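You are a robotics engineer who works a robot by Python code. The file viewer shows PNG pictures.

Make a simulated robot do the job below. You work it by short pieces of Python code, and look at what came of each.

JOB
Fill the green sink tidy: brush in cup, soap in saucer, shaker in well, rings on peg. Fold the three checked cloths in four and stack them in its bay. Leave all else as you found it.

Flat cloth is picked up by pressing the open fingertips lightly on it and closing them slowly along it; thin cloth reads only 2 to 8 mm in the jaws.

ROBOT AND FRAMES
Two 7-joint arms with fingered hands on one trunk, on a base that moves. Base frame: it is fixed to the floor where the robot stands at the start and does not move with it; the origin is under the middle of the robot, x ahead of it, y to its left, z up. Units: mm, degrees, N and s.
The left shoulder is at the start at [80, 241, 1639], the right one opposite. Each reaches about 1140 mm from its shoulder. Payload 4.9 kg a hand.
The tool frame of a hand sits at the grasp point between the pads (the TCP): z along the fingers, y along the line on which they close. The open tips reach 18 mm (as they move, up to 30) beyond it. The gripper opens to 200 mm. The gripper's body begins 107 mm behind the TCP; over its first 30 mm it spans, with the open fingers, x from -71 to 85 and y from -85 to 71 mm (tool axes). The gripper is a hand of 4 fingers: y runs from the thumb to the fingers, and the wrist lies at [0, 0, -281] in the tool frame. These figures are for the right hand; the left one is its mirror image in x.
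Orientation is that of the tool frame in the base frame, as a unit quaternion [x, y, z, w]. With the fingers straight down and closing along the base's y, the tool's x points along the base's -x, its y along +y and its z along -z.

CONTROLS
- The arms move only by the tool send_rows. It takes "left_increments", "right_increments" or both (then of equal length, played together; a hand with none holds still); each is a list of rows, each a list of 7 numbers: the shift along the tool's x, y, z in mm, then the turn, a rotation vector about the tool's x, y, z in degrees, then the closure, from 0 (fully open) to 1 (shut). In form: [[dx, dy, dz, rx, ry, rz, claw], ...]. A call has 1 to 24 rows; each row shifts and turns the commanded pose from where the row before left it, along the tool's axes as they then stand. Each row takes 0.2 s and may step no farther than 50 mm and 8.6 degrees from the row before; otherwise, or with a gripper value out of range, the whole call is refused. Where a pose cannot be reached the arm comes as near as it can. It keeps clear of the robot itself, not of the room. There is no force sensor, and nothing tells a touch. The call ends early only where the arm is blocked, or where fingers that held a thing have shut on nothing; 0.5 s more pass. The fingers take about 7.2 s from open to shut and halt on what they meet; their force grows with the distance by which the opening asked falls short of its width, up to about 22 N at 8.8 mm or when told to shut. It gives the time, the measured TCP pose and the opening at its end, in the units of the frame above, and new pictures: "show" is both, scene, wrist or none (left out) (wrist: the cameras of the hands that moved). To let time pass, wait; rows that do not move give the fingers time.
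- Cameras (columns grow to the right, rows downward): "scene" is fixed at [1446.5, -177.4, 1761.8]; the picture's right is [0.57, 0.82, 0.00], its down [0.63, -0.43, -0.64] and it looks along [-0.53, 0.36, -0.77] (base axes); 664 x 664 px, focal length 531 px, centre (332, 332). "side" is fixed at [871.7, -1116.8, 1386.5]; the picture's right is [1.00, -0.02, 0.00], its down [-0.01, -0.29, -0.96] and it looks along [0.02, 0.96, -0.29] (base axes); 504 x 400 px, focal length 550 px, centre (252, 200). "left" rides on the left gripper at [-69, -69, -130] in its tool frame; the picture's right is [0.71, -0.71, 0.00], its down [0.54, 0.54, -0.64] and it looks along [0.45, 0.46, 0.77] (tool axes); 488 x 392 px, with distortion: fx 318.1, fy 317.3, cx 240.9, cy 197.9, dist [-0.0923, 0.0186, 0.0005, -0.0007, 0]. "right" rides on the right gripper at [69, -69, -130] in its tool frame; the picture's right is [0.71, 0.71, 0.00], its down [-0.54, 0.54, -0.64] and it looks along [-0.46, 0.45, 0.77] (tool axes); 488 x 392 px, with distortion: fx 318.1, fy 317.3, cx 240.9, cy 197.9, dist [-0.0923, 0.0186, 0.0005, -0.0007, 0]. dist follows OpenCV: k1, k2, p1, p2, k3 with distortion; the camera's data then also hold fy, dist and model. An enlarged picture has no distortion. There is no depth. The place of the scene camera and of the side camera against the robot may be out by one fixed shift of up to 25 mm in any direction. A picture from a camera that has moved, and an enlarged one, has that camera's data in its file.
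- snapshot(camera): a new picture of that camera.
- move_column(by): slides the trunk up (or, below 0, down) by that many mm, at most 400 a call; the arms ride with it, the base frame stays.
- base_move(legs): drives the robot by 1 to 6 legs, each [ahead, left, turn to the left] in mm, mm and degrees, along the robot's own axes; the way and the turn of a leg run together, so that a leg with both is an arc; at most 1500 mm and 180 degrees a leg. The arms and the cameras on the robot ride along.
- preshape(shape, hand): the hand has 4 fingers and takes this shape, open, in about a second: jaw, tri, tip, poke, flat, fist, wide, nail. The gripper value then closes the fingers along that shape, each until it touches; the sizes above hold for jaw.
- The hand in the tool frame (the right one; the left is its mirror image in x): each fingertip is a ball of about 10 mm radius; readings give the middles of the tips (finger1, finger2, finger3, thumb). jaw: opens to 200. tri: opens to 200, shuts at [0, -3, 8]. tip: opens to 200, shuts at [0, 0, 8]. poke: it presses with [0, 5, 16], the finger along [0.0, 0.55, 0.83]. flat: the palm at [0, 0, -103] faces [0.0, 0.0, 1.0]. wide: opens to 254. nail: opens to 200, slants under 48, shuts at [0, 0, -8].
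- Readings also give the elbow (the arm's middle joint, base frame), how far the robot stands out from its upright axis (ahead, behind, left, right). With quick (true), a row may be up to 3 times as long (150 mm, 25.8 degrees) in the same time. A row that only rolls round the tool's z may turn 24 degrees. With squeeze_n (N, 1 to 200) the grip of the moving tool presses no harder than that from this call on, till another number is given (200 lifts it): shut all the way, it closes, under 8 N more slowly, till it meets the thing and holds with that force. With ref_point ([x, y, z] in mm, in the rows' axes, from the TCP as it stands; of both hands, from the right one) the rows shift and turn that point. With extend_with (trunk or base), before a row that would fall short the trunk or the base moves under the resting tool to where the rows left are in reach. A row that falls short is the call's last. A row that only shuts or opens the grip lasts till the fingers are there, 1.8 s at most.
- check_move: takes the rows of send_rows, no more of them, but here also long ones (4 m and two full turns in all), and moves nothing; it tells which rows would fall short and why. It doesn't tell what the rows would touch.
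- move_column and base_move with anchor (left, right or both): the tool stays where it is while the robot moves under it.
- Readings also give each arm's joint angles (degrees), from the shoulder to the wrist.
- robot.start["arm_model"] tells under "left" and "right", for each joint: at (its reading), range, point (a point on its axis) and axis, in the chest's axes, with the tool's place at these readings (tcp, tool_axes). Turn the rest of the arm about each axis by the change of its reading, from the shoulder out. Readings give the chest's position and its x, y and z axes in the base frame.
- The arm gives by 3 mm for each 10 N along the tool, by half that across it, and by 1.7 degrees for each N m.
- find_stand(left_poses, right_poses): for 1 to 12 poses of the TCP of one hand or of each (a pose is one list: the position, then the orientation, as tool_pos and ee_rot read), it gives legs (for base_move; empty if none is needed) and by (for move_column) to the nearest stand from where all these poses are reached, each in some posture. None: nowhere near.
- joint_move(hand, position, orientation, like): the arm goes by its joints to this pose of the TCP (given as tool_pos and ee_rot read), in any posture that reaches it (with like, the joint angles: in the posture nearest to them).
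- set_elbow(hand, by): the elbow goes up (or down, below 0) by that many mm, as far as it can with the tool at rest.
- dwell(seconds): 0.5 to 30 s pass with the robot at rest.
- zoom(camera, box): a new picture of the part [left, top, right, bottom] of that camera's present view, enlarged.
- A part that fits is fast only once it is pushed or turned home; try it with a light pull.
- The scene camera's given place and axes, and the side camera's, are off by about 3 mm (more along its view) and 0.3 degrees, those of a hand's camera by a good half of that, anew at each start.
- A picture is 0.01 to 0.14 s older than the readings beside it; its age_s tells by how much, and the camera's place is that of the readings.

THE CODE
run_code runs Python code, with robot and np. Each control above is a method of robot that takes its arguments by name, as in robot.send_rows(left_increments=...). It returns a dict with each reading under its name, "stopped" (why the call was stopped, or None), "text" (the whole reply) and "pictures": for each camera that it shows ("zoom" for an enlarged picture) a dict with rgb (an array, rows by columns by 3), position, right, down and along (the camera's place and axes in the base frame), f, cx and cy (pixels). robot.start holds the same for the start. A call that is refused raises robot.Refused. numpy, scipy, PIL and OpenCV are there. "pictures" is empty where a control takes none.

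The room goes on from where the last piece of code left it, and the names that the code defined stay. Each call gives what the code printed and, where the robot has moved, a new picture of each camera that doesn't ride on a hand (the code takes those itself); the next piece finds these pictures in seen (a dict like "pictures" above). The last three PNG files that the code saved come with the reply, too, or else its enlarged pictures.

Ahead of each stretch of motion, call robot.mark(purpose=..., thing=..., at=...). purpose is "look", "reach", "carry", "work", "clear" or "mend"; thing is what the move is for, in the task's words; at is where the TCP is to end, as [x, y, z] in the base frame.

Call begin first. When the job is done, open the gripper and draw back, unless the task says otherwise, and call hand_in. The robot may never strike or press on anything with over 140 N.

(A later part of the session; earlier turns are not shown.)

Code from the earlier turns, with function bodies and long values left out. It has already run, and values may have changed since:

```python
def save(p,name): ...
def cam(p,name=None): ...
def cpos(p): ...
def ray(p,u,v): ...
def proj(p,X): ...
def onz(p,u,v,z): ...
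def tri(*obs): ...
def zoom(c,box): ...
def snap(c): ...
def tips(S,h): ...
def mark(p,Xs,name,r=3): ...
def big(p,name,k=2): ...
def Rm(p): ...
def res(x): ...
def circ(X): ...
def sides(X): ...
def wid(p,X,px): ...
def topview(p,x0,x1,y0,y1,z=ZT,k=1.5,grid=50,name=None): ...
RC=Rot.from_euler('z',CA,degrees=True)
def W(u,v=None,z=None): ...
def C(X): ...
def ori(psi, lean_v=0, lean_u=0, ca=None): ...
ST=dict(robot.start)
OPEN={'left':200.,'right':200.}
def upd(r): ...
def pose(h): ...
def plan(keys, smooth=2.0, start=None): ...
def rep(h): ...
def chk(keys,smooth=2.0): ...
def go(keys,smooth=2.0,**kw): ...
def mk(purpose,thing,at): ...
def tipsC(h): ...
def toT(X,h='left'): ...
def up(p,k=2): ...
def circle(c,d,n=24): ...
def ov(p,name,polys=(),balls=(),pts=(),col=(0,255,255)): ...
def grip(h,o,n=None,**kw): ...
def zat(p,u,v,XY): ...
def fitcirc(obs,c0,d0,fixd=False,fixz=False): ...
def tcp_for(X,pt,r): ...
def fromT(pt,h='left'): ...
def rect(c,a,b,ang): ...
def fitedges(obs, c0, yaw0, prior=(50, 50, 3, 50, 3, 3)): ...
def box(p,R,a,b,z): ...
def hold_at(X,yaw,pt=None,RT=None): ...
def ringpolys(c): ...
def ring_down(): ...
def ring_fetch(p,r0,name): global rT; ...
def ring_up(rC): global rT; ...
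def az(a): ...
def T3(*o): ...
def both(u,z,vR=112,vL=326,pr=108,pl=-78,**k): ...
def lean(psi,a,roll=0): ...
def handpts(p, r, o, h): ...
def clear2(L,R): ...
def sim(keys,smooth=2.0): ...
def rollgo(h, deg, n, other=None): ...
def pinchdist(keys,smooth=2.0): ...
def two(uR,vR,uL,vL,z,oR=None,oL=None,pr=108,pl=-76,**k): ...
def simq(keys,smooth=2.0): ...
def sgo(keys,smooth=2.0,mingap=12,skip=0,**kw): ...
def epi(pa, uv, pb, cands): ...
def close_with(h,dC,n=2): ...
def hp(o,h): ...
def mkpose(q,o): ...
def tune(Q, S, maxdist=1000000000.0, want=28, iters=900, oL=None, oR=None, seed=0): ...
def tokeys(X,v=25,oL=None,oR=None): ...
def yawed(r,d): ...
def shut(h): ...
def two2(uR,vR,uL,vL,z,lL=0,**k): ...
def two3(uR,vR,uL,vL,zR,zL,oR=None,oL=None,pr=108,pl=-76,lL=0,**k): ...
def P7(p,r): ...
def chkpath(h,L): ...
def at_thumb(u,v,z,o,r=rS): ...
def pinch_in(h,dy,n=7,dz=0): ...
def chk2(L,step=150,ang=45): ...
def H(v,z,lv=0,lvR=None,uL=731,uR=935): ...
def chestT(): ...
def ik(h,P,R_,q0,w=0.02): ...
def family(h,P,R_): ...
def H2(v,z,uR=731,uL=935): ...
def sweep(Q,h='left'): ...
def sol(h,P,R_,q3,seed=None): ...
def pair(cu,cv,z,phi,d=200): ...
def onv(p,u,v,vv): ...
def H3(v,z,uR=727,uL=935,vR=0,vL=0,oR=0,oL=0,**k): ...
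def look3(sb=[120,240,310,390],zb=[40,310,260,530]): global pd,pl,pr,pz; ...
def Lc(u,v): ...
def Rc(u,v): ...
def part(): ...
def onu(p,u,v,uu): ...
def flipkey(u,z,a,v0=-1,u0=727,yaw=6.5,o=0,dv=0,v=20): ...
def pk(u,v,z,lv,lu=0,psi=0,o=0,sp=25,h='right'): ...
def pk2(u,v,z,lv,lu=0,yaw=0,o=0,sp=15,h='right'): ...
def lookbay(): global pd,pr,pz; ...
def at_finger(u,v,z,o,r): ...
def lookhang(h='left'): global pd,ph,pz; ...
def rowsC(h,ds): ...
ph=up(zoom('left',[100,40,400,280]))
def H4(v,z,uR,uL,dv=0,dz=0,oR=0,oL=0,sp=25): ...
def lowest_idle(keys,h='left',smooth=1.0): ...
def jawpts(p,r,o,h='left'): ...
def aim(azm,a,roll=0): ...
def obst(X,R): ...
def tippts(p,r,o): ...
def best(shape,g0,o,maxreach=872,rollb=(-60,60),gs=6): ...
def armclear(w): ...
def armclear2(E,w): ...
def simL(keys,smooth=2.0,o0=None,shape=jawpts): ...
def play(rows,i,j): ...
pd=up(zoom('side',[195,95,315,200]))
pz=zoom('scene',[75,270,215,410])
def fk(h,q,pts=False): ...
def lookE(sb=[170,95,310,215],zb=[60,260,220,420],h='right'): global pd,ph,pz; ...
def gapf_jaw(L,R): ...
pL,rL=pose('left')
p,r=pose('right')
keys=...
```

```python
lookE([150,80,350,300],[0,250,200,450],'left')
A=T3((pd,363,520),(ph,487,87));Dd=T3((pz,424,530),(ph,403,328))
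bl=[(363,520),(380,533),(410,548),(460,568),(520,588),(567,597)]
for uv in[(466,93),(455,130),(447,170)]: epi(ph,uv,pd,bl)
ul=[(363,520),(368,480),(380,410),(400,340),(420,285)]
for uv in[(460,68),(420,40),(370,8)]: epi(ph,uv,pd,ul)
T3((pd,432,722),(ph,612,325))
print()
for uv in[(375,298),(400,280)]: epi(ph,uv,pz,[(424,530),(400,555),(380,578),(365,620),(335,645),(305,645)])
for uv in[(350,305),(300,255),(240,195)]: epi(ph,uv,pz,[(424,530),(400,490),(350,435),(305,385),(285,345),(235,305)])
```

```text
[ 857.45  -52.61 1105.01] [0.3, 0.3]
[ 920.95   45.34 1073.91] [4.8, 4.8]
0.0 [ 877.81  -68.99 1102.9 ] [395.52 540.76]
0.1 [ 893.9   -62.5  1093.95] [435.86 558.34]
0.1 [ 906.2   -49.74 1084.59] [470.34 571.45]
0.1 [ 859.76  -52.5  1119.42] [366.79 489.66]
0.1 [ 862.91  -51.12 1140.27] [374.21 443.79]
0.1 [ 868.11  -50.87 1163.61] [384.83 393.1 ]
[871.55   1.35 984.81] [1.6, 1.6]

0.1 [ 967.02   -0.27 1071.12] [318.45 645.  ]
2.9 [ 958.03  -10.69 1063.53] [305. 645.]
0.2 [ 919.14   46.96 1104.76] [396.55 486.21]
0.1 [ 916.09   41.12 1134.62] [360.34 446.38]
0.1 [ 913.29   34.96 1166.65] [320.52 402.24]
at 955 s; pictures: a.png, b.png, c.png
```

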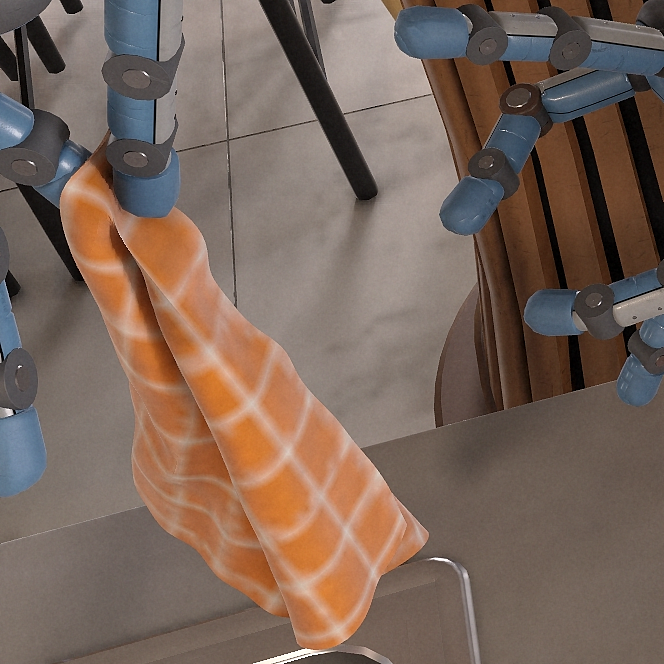

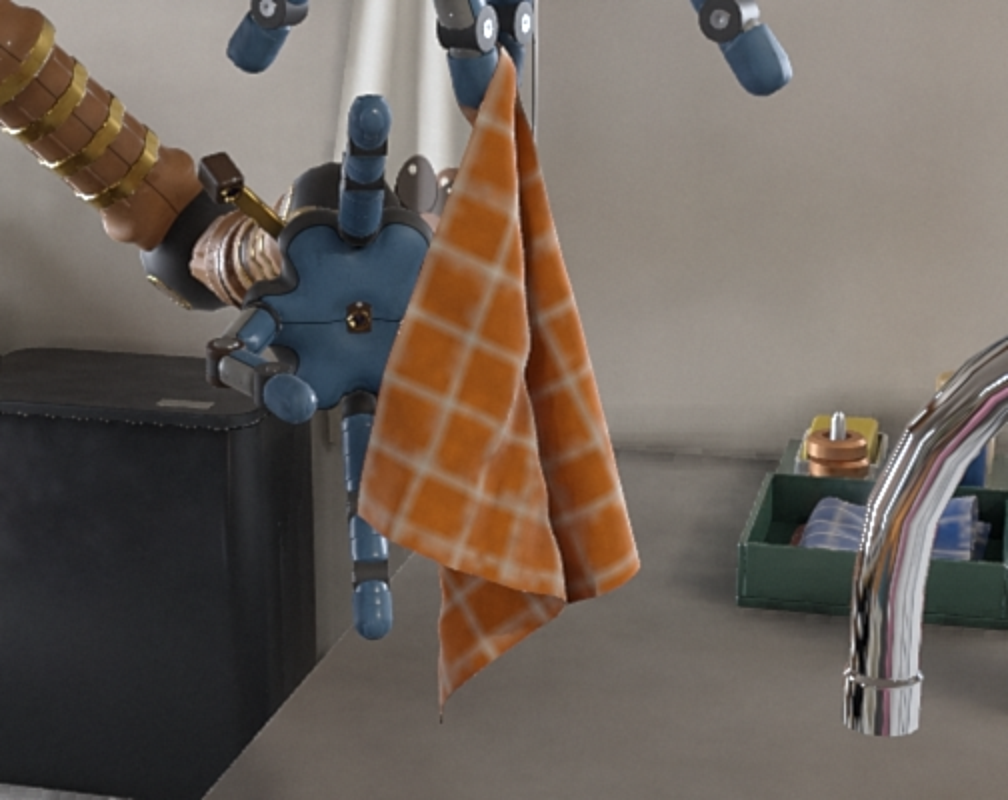

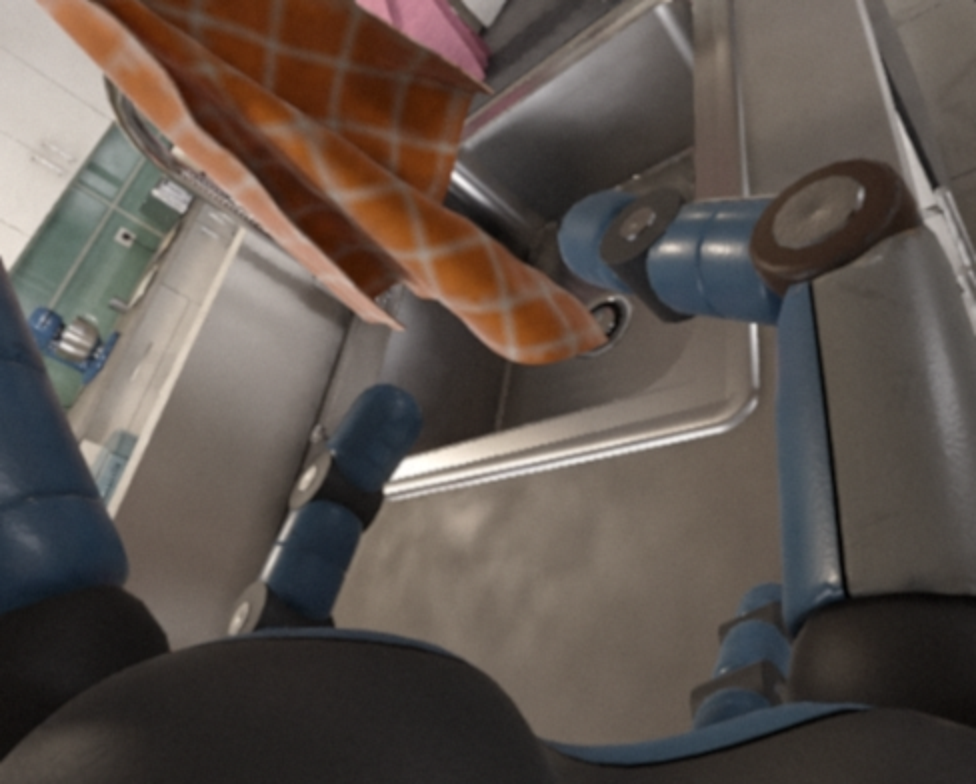

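```python
for uv in[(200,50),(290,100),(380,170),(440,205),(500,235)]: print('-v side',onu(ph,*uv,880),onu(ph,*uv,895))
for uv in[(220,100),(300,170),(400,280),(470,335)]: print('+v side',onu(ph,*uv,880),onu(ph,*uv,895))
print(onv(pd,440,570,0),onv(pd,440,570,20))
for ps_ in(-58,-45,-30,-15):
    q,e=ik('left',W(865,-55,1122),lean(ps_,85,0),ST['left_joint angles']);print(ps_,np.round(q),round(e,1))
```

```text
-v side [ 880.     18.39 1205.57] [ 895.      3.12 1205.93]
-v side [ 880.     10.4  1172.06] [ 895.     -5.53 1169.64]
-v side [ 880.      9.81 1129.2 ] [ 895.     -6.17 1123.21]
-v side [ 880.      3.36 1097.86] [ 895.    -13.15 1089.26]
-v side [ 880.     -7.07 1062.07] [ 895.    -24.45 1050.51]
+v side [ 880.     31.68 1192.06] [ 895.     17.52 1191.29]
+v side [ 880.     35.93 1157.81] [ 895.     22.12 1154.2 ]
+v side [ 880.     51.34 1105.66] [ 895.     38.81 1097.72]
+v side [ 880.     53.86 1066.41] [ 895.     41.54 1055.21]
[ 877.9    0.  1064.6] [ 872.17   20.   1056.86]
-58 [ 24.  29. -73. 111.  28. -32.  93.] 0.0
-45 [ 17.  22. -68. 114.  -1. -39. 111.] 0.0
-30 [  9.  25. -71. 113. -29. -53. 137.] 0.0
-15 [ 67. -57. -84. 108.  -7. -16.  40.] 0.0
at 955 s; pictures: none, as the robot has not moved
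```

```python
keys=[{'left':(W(796,56,1128),lean(-64,84),44),'right':(W(900,5,1305),lean(-58,0),0),'w':4.5}]
chk2(keys)
mk('reach','orange cloth',keys[-1]['left'][0])
sgo(keys,smooth=3);upd(robot.dwell(seconds=1.5))
lookE([150,80,350,300],[0,250,200,450],'left')
```

```text
[2] every row is in reach
gap [67, 61, 51, 38, 27, 17, 10, 9, 13, 20, 30, 39, 45, 47] lowest [ 961. 1287.]
Traceback (most recent call last):
  File "code375", line 4, in <module>
    sgo(keys,smooth=3);upd(robot.dwell(seconds=1.5))
    ~~~^^^^^^^^^^^^^^^
  File "code133", line 10, in sgo
    if o[skip:,0].min()<mingap: raise RuntimeError('hands too close, not moved')
                                ^^^^^^^^^^^^^^^^^^^^^^^^^^^^^^^^^^^^^^^^^^^^^^^^
RuntimeError: hands too close, not moved
at 955 s; pictures: scene, side
```

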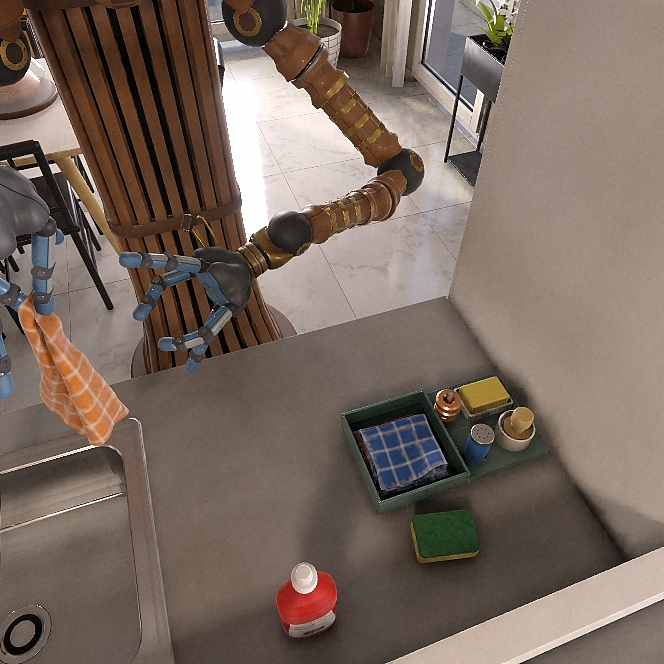

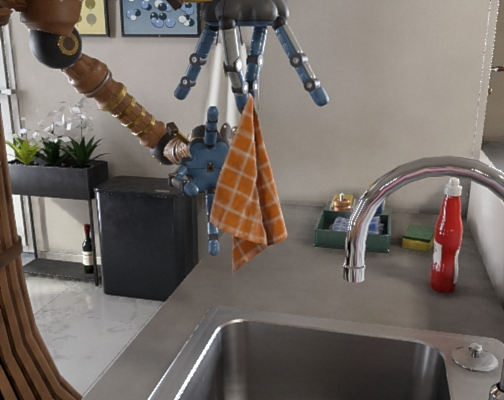

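```python
keys=[{'left':(W(802,100,1105),lean(-66,86),52),'right':(W(900,5,1305),lean(-38,0),0),'w':4.5},{'left':(W(796,56,1120),lean(-64,86),44),'right':(W(900,5,1305),lean(-58,0),0),'w':4.5}]
mk('reach','orange cloth',keys[-1]['left'][0])
sgo(keys,smooth=3,mingap=18);upd(robot.dwell(seconds=1.5))
lookE([150,80,350,300],[0,250,200,450],'left')
```

```text
gap [68, 64, 57, 50, 43, 38, 33, 28, 25, 26, 32, 41, 46, 49] lowest [ 951. 1287.]
rows 14 t 957.8
left tcp [ 796.32   55.7  1120.1 ] zaxis [ 25.8 -63.9] psi -64.1 w 42.9 elbow [436.19 616.92 990.  ] q [58.0, 31.2, -97.6, 125.3, 50.8, -30.9, 75.6]
right tcp [ 900.15    5.88 1305.1 ] zaxis [-0.3 -0.1] psi -58.2 w 0.0 elbow [ 630.67 -302.06 1537.  ] q [46.1, 110.5, -82.2, 96.6, 111.3, -95.2, 22.9]
at 960 s; pictures: scene, side, a.png, b.png, c.png
```

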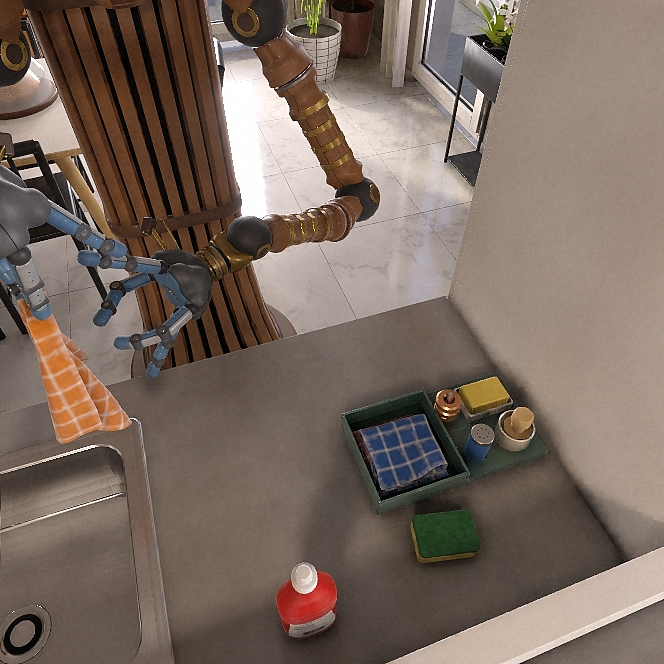

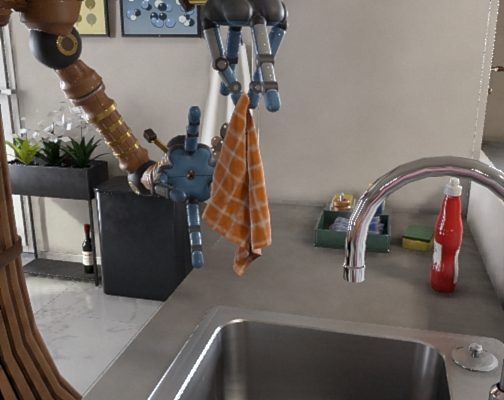

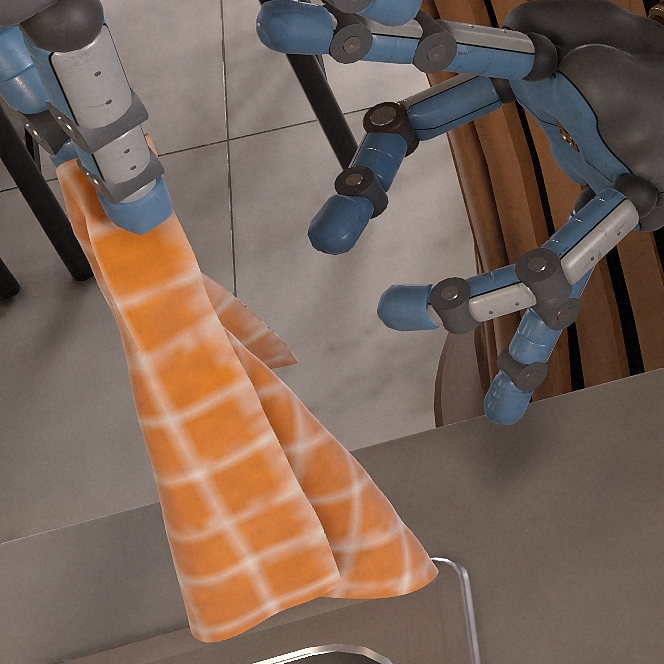

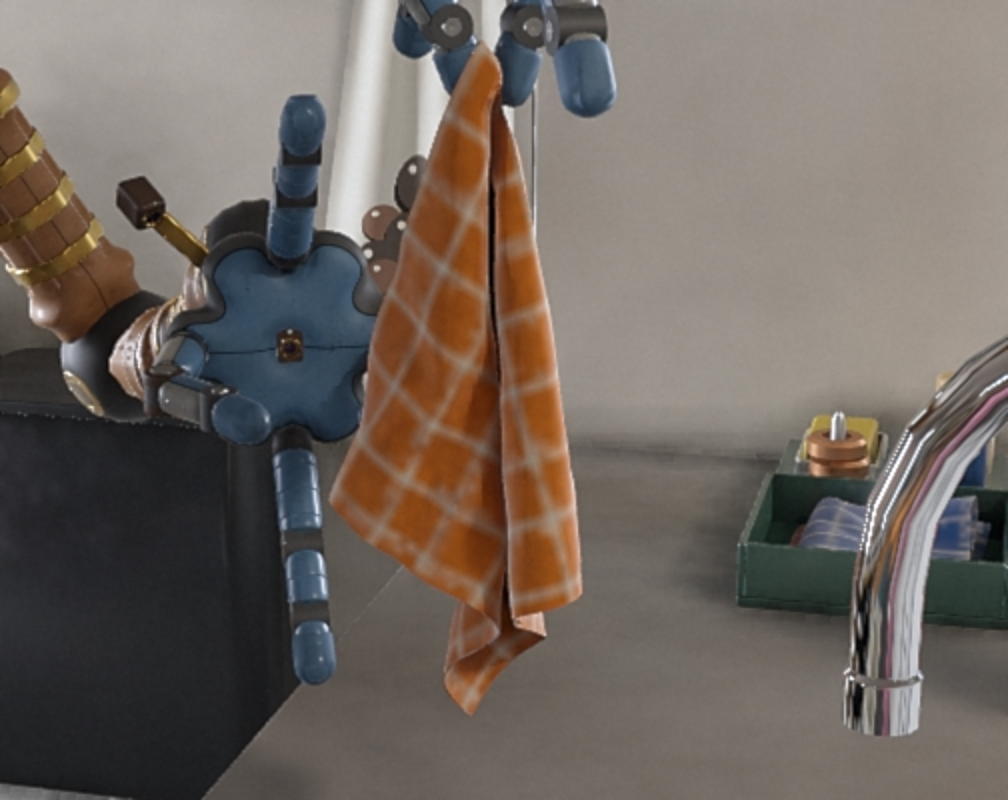

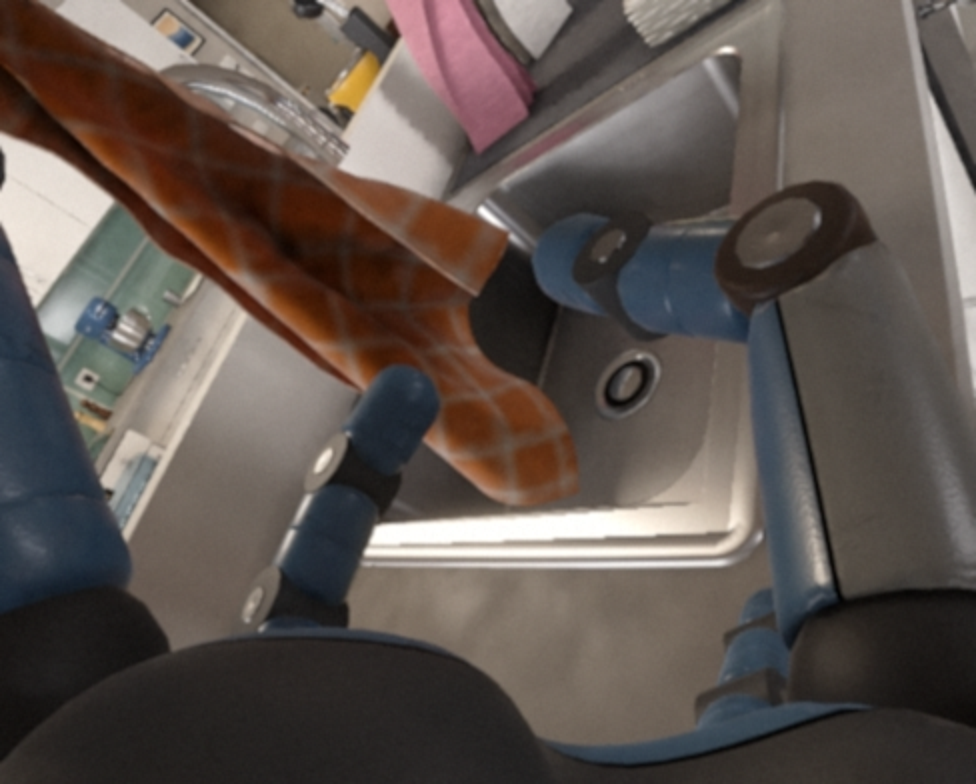

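```python
ph=up(snap('left'));pz=zoom('scene',[40,320,120,400]);pd=up(zoom('side',[180,170,260,250]));pq=up(zoom('left',[150,60,300,190]))
A=T3((pz,(298/664*200-40)*664/80,(363/664*200+250-320)*664/80),(ph,477,295))
save(pz,'a.png');save(pd,'b.png');save(pq,'c.png')
```

```text
[ 833.29    8.76 1105.29] [0.7, 0.7]
at 960 s; pictures: a.png, b.png, c.png
```

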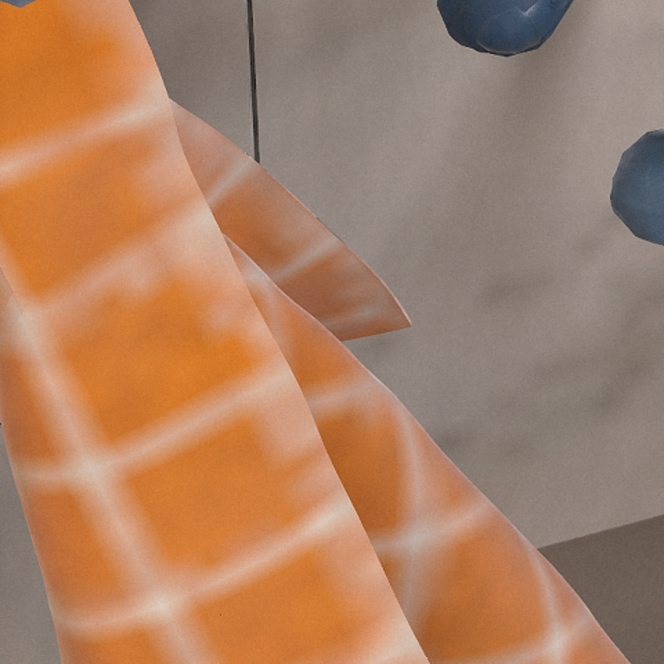

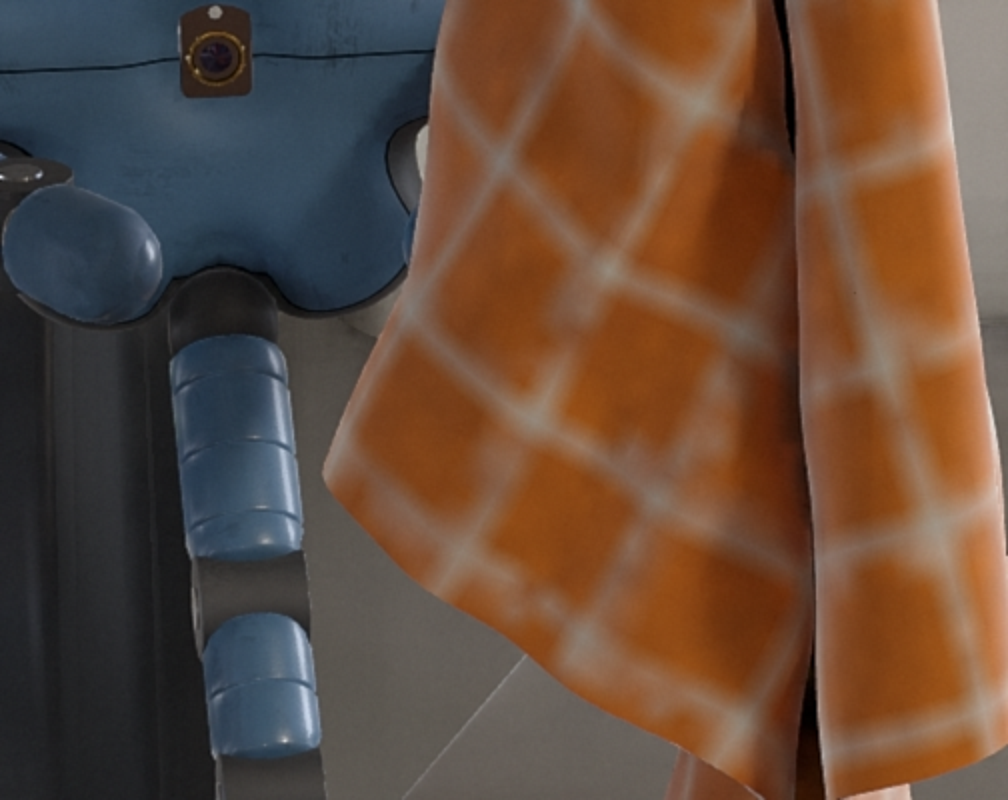

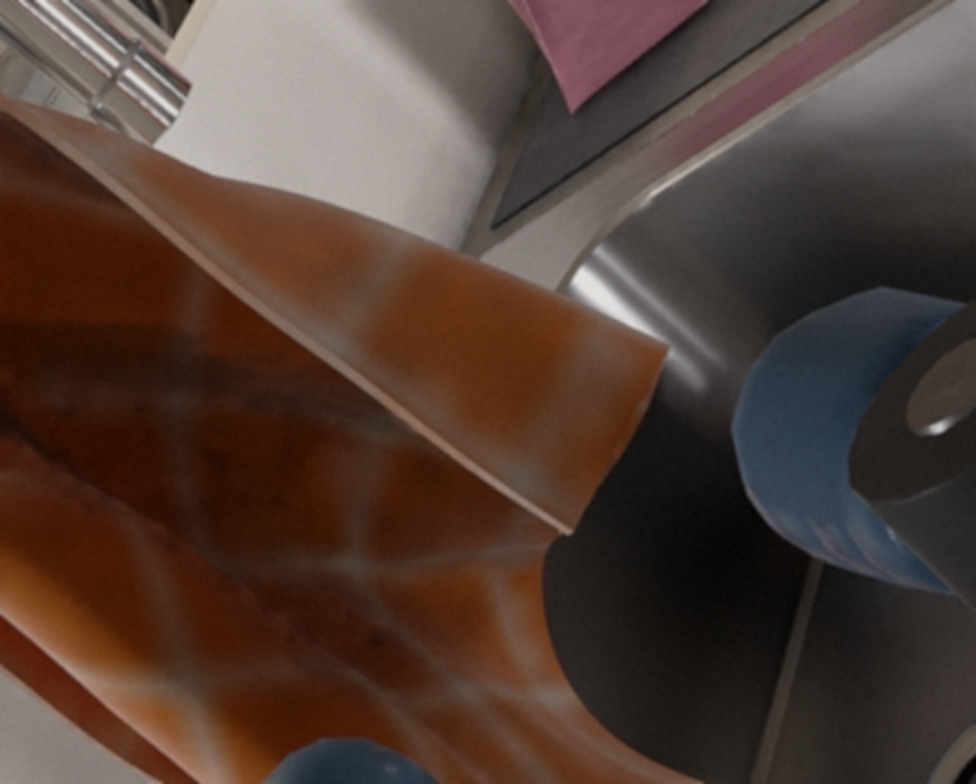

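```python
A=T3((pz,411,326),(pq,572,531));B1=T3((pd,324,474),(pq,668,348))
U1=T3((pz,335,236),(pq,335,360));U2=T3((pz,252,155),(pq,100,175))
print(epi(pq,(620,450),pz,[(411,326),(345,339),(280,345)]))
print(onv(pd,408,315,-25),onv(pd,460,555,-35),onv(pd,540,420,-35))
print(tipsC('left'))
```

```text
[ 833.04    8.44 1105.23] [0.7, 0.7]
[ 831.34  -23.05 1102.52] [0.6, 0.6]
[ 837.48    6.57 1138.63] [0.2, 0.2]
[ 842.07    2.98 1168.64] [0.0, 0.0]
0.0 [ 831.12   -5.19 1103.96] [333.79 340.03]
[ 831.12   -5.19 1103.96]
[ 847.75  -25.   1132.42] [ 859.34  -35.   1095.08] [ 873.28  -35.   1119.51]
[[ 794.64   58.47 1266.08]
 [ 827.88   61.26 1119.76]
 [ 786.13   76.8   975.28]
 [ 770.81   34.1  1119.23]]
at 960 s; pictures: none, as the robot has not moved
```

```python
rA=lean(-70,86,0);gA=W(834.5,-9.5,1121.5);pA=gA-rA.apply([0,0,10])
keys=[{'left':(pA-rA.apply([0,0,38]),rA,38),'v':12},{'left':(pA,rA,34),'v':10}]
chk2(keys)
mk('reach','orange cloth',pA)
sgo(keys,smooth=1.5)
lookE([170,140,290,260],[10,280,170,440],'left');print(tipsC('left'))
p,r=pose('left');g=p+r.apply([0,0,11]);ov(ph,'c.png',pts=[g]);ov(pz,'a.png',pts=[g])
```

```text
[1, 2] every row is in reach
gap [50, 50, 50, 54, 53, 48, 44, 43] lowest [ 965. 1287.]
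rows 8 t 961.8
left tcp [ 831.66    0.67 1122.8 ] zaxis [ 20.2 -69.4] psi -69.8 w 34.3 elbow [ 523.68  607.23 1032.  ] q [41.4, 39.8, -88.9, 115.1, 60.3, -24.4, 73.7]
[[ 831.65   -0.52 1263.04]
 [ 859.66    3.07 1122.85]
 [ 823.36   22.1   977.92]
 [ 809.64  -15.92 1122.02]]
at 962 s; pictures: scene, side, b.png, c.png, a.png
```

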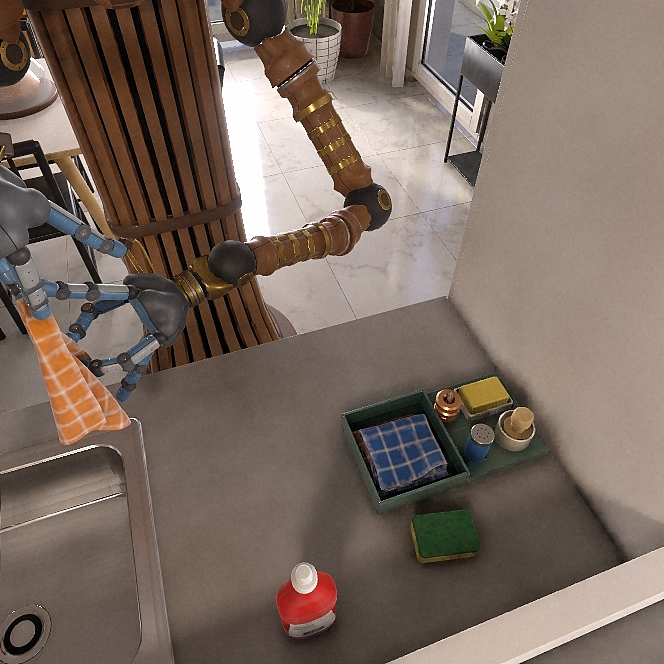

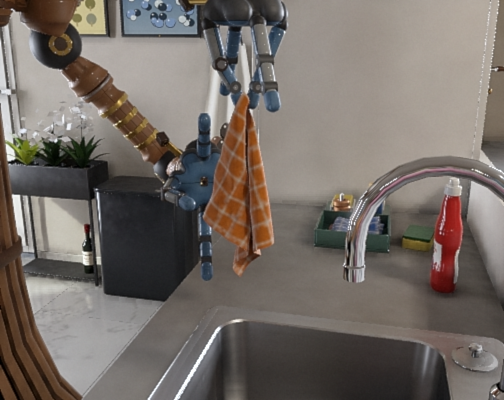

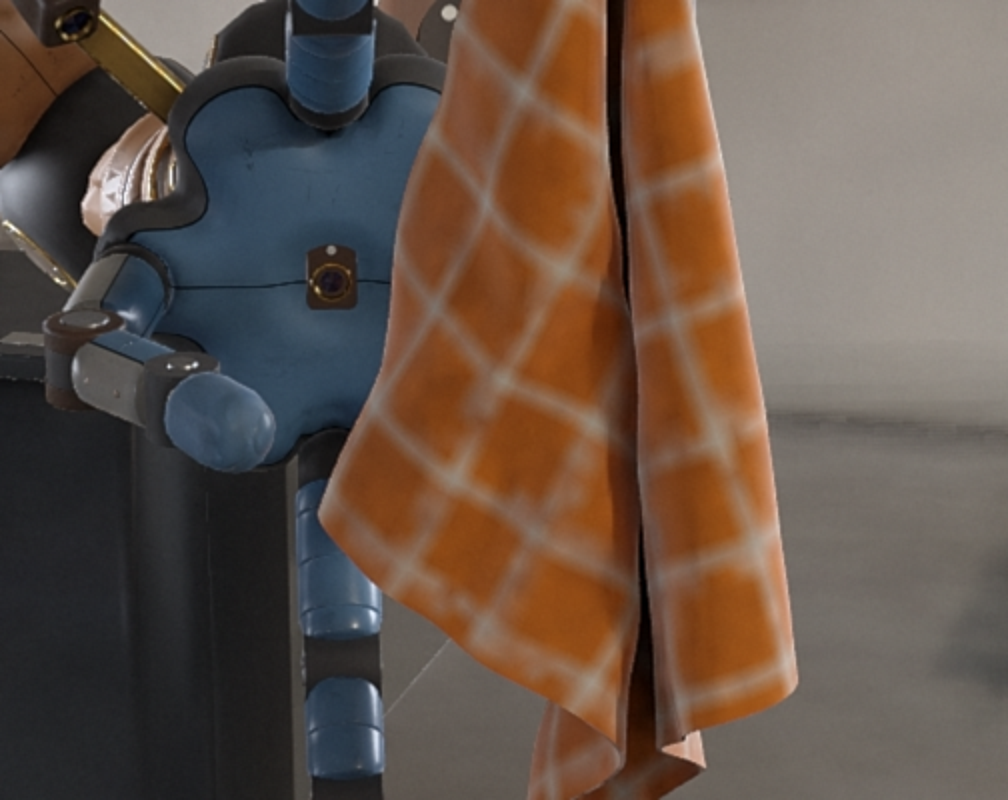

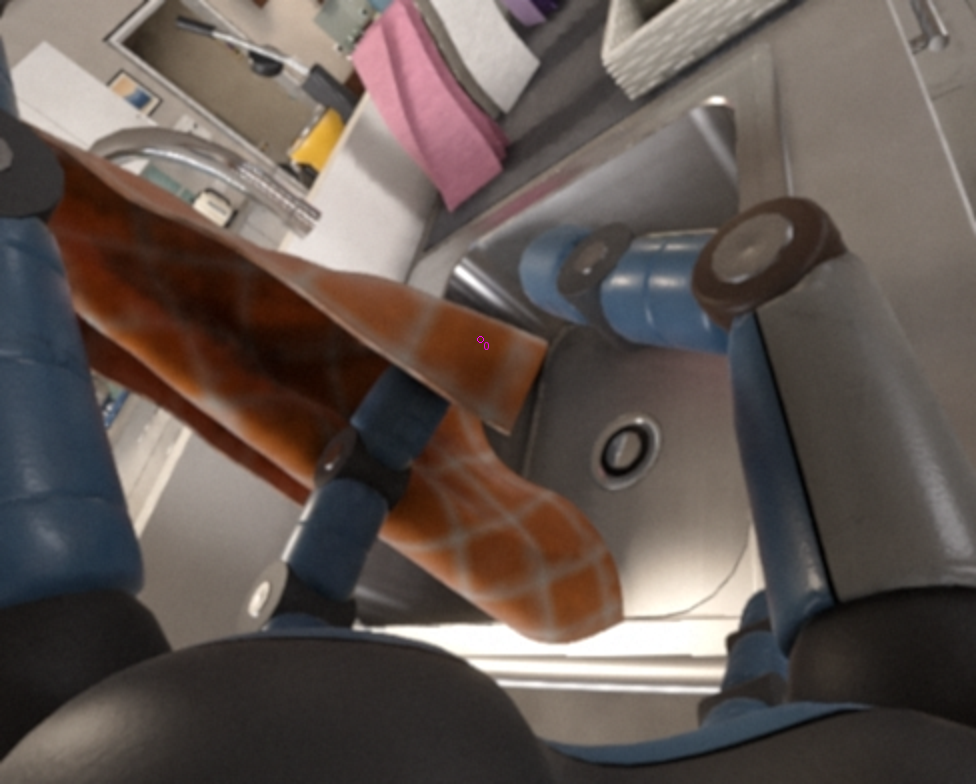

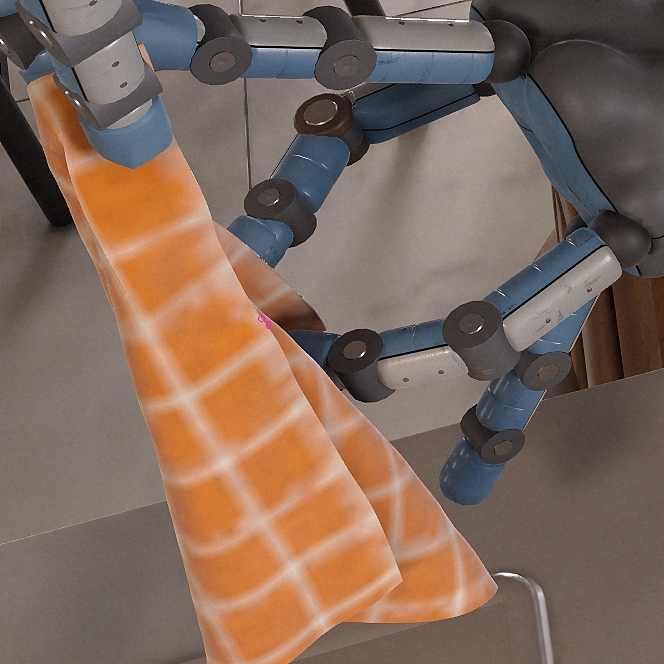

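```python
mk('reach','orange cloth',pose('left')[0])
shut('left');lookE([170,140,290,260],[10,280,170,440],'left')
```

```text
shut None 965.8 0.0 [[-125.1, 0.2, 1.7], [8.1, 7.5, 12.0], [120.6, -0.2, 4.8], [-0.4, -3.9, 8.5]]
at 966 s; pictures: scene, side, a.png, b.png, c.png
```

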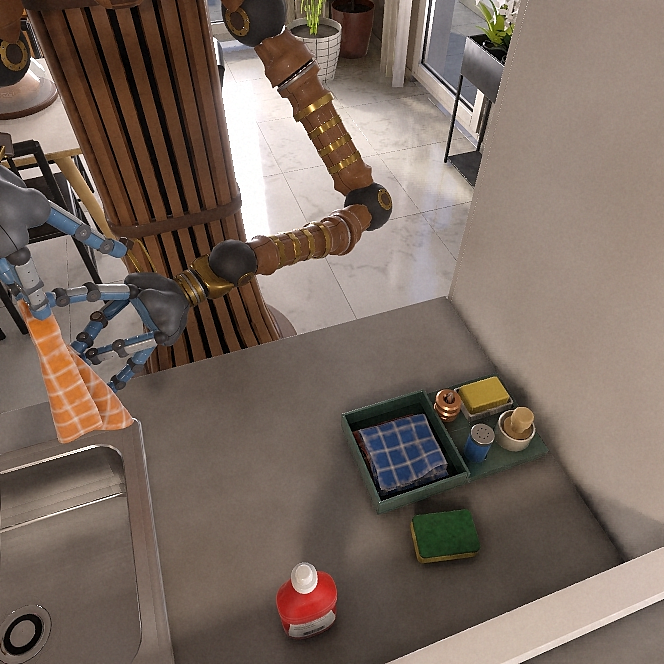

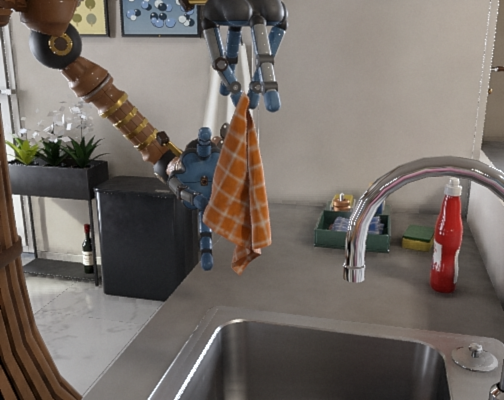

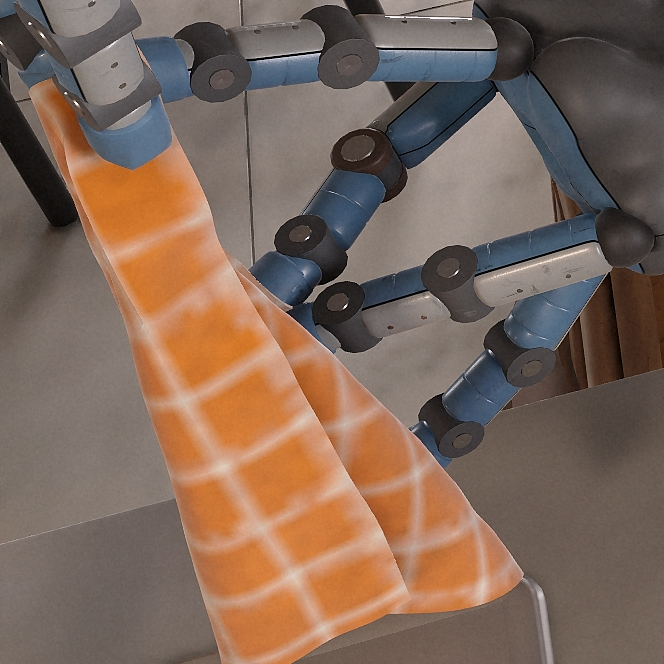

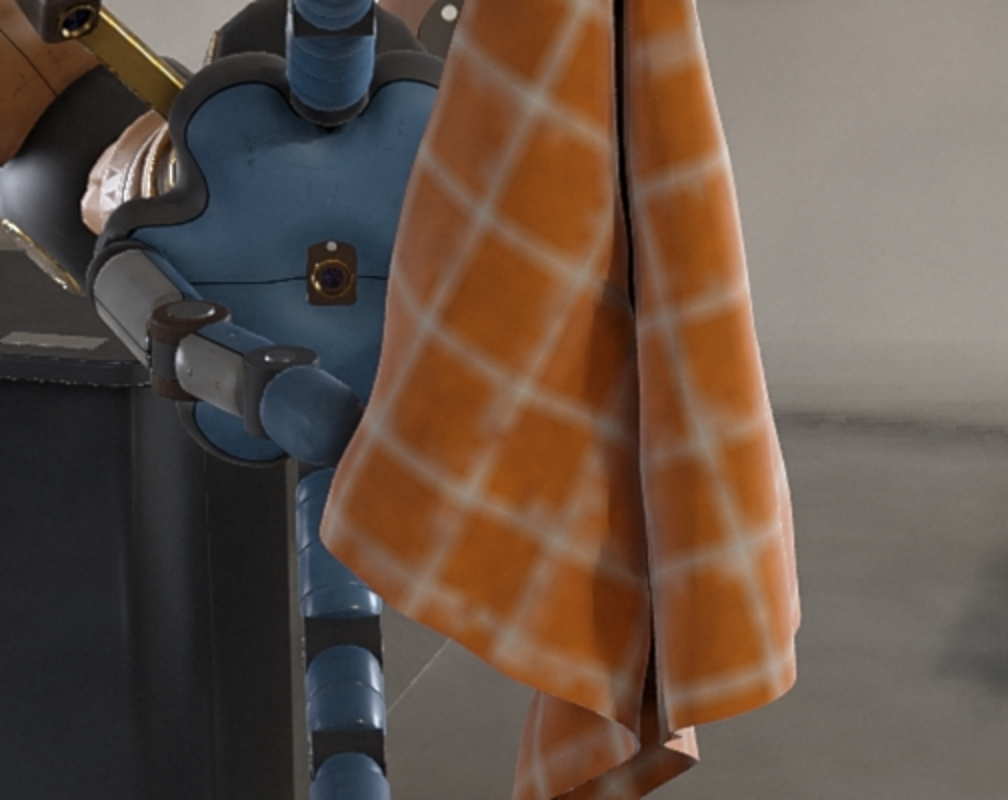

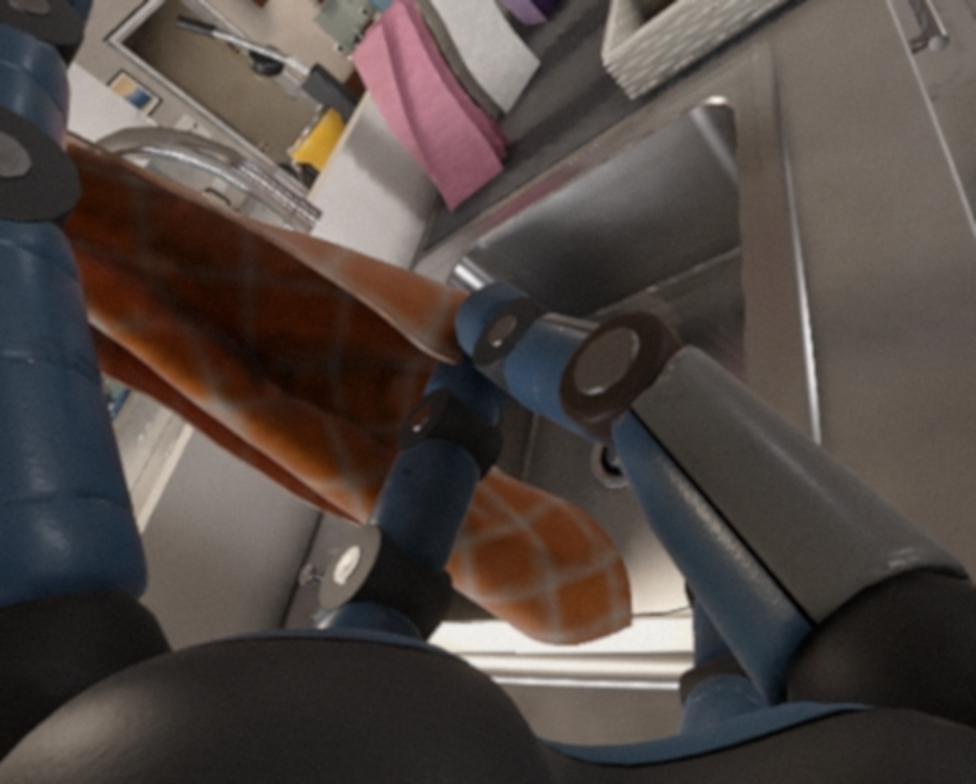

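```python
pq=up(zoom('left',[190,120,290,220]));save(pq,'c.png');pz=zoom('scene',[55,330,105,380]);save(pz,'a.png');pr=up(snap('right'));save(pr,'b.png');print(ST['left_fingertips'],tipsC('left'))
```

```text
[[-125.1, 0.2, 1.7], [8.1, 7.5, 12.0], [120.6, -0.2, 4.8], [-0.4, -3.9, 8.5]] [[ 835.2    -7.8  1248.1 ]
 [ 842.02   -6.68 1114.48]
 [ 829.27    4.32 1002.75]
 [ 830.34   -7.89 1123.24]]
at 968 s; pictures: c.png, a.png, b.png
```

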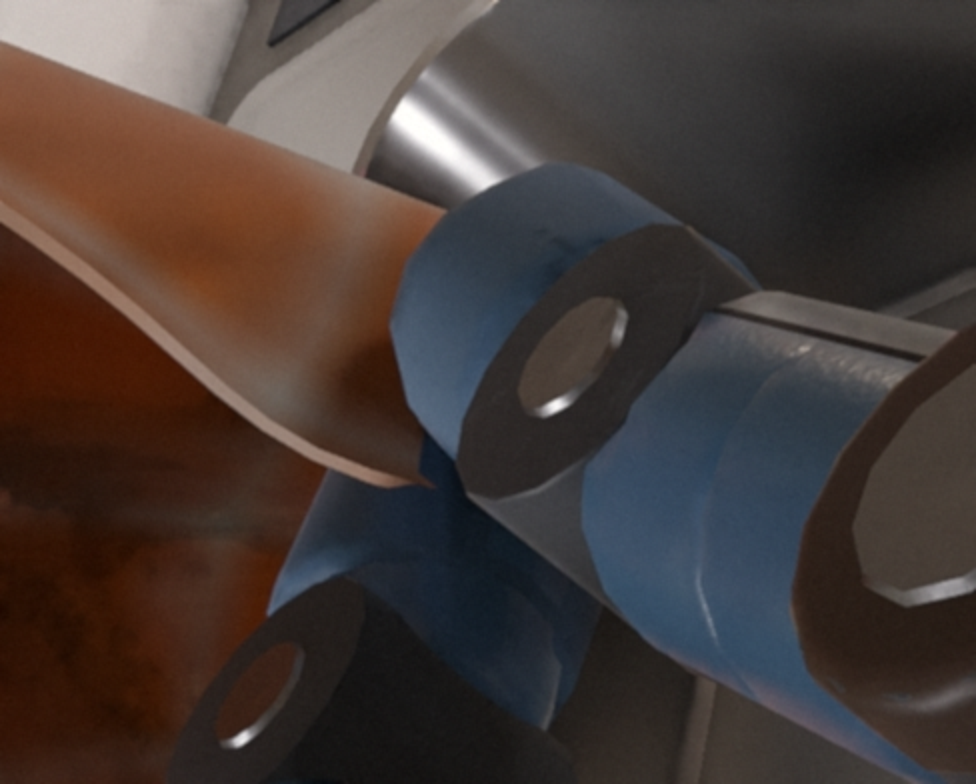

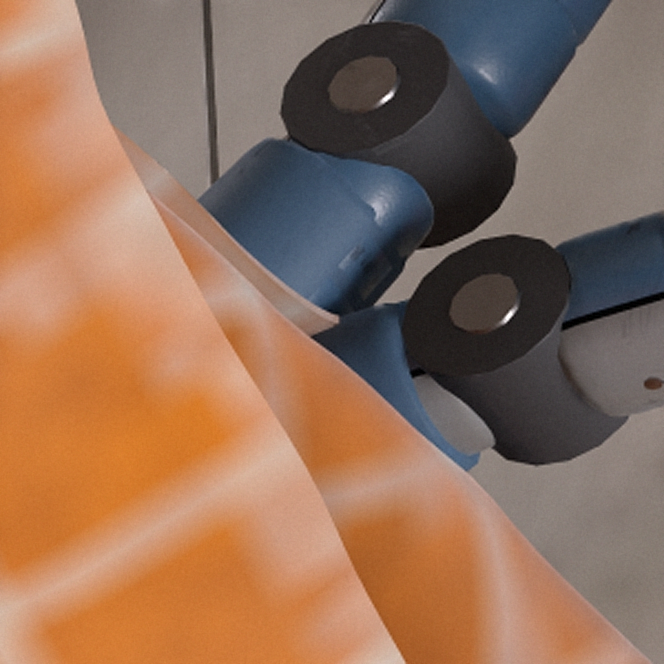

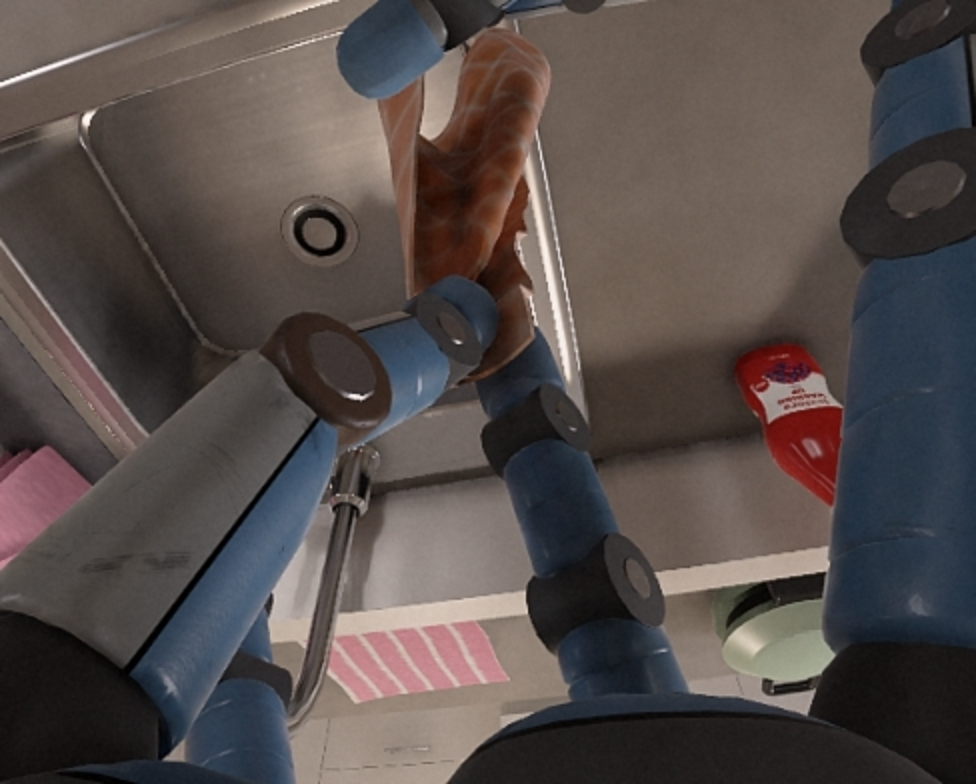

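```python
mk('mend','orange cloth',pose('left')[0])
grip('left',30);upd(robot.dwell(seconds=0.8))
lookE([170,140,290,260],[40,310,130,400],'left');print(ST['left_fingertips'])
p,r=pose('left');g=p+r.apply([0,0,11]);ov(ph,'c.png',pts=[g]);ov(pz,'a.png',pts=[g])
```

```text
grip None 969.6 30.4 [[-143.5, -0.2, -10.3], [0.6, 23.8, 9.0], [145.8, 0.1, -13.1], [0.3, -24.9, 8.0]]
[[-143.5, -0.2, -10.3], [0.6, 23.8, 9.0], [145.8, 0.1, -13.1], [0.3, -24.9, 8.0]]
at 971 s; pictures: scene, side, b.png, c.png, a.png
```

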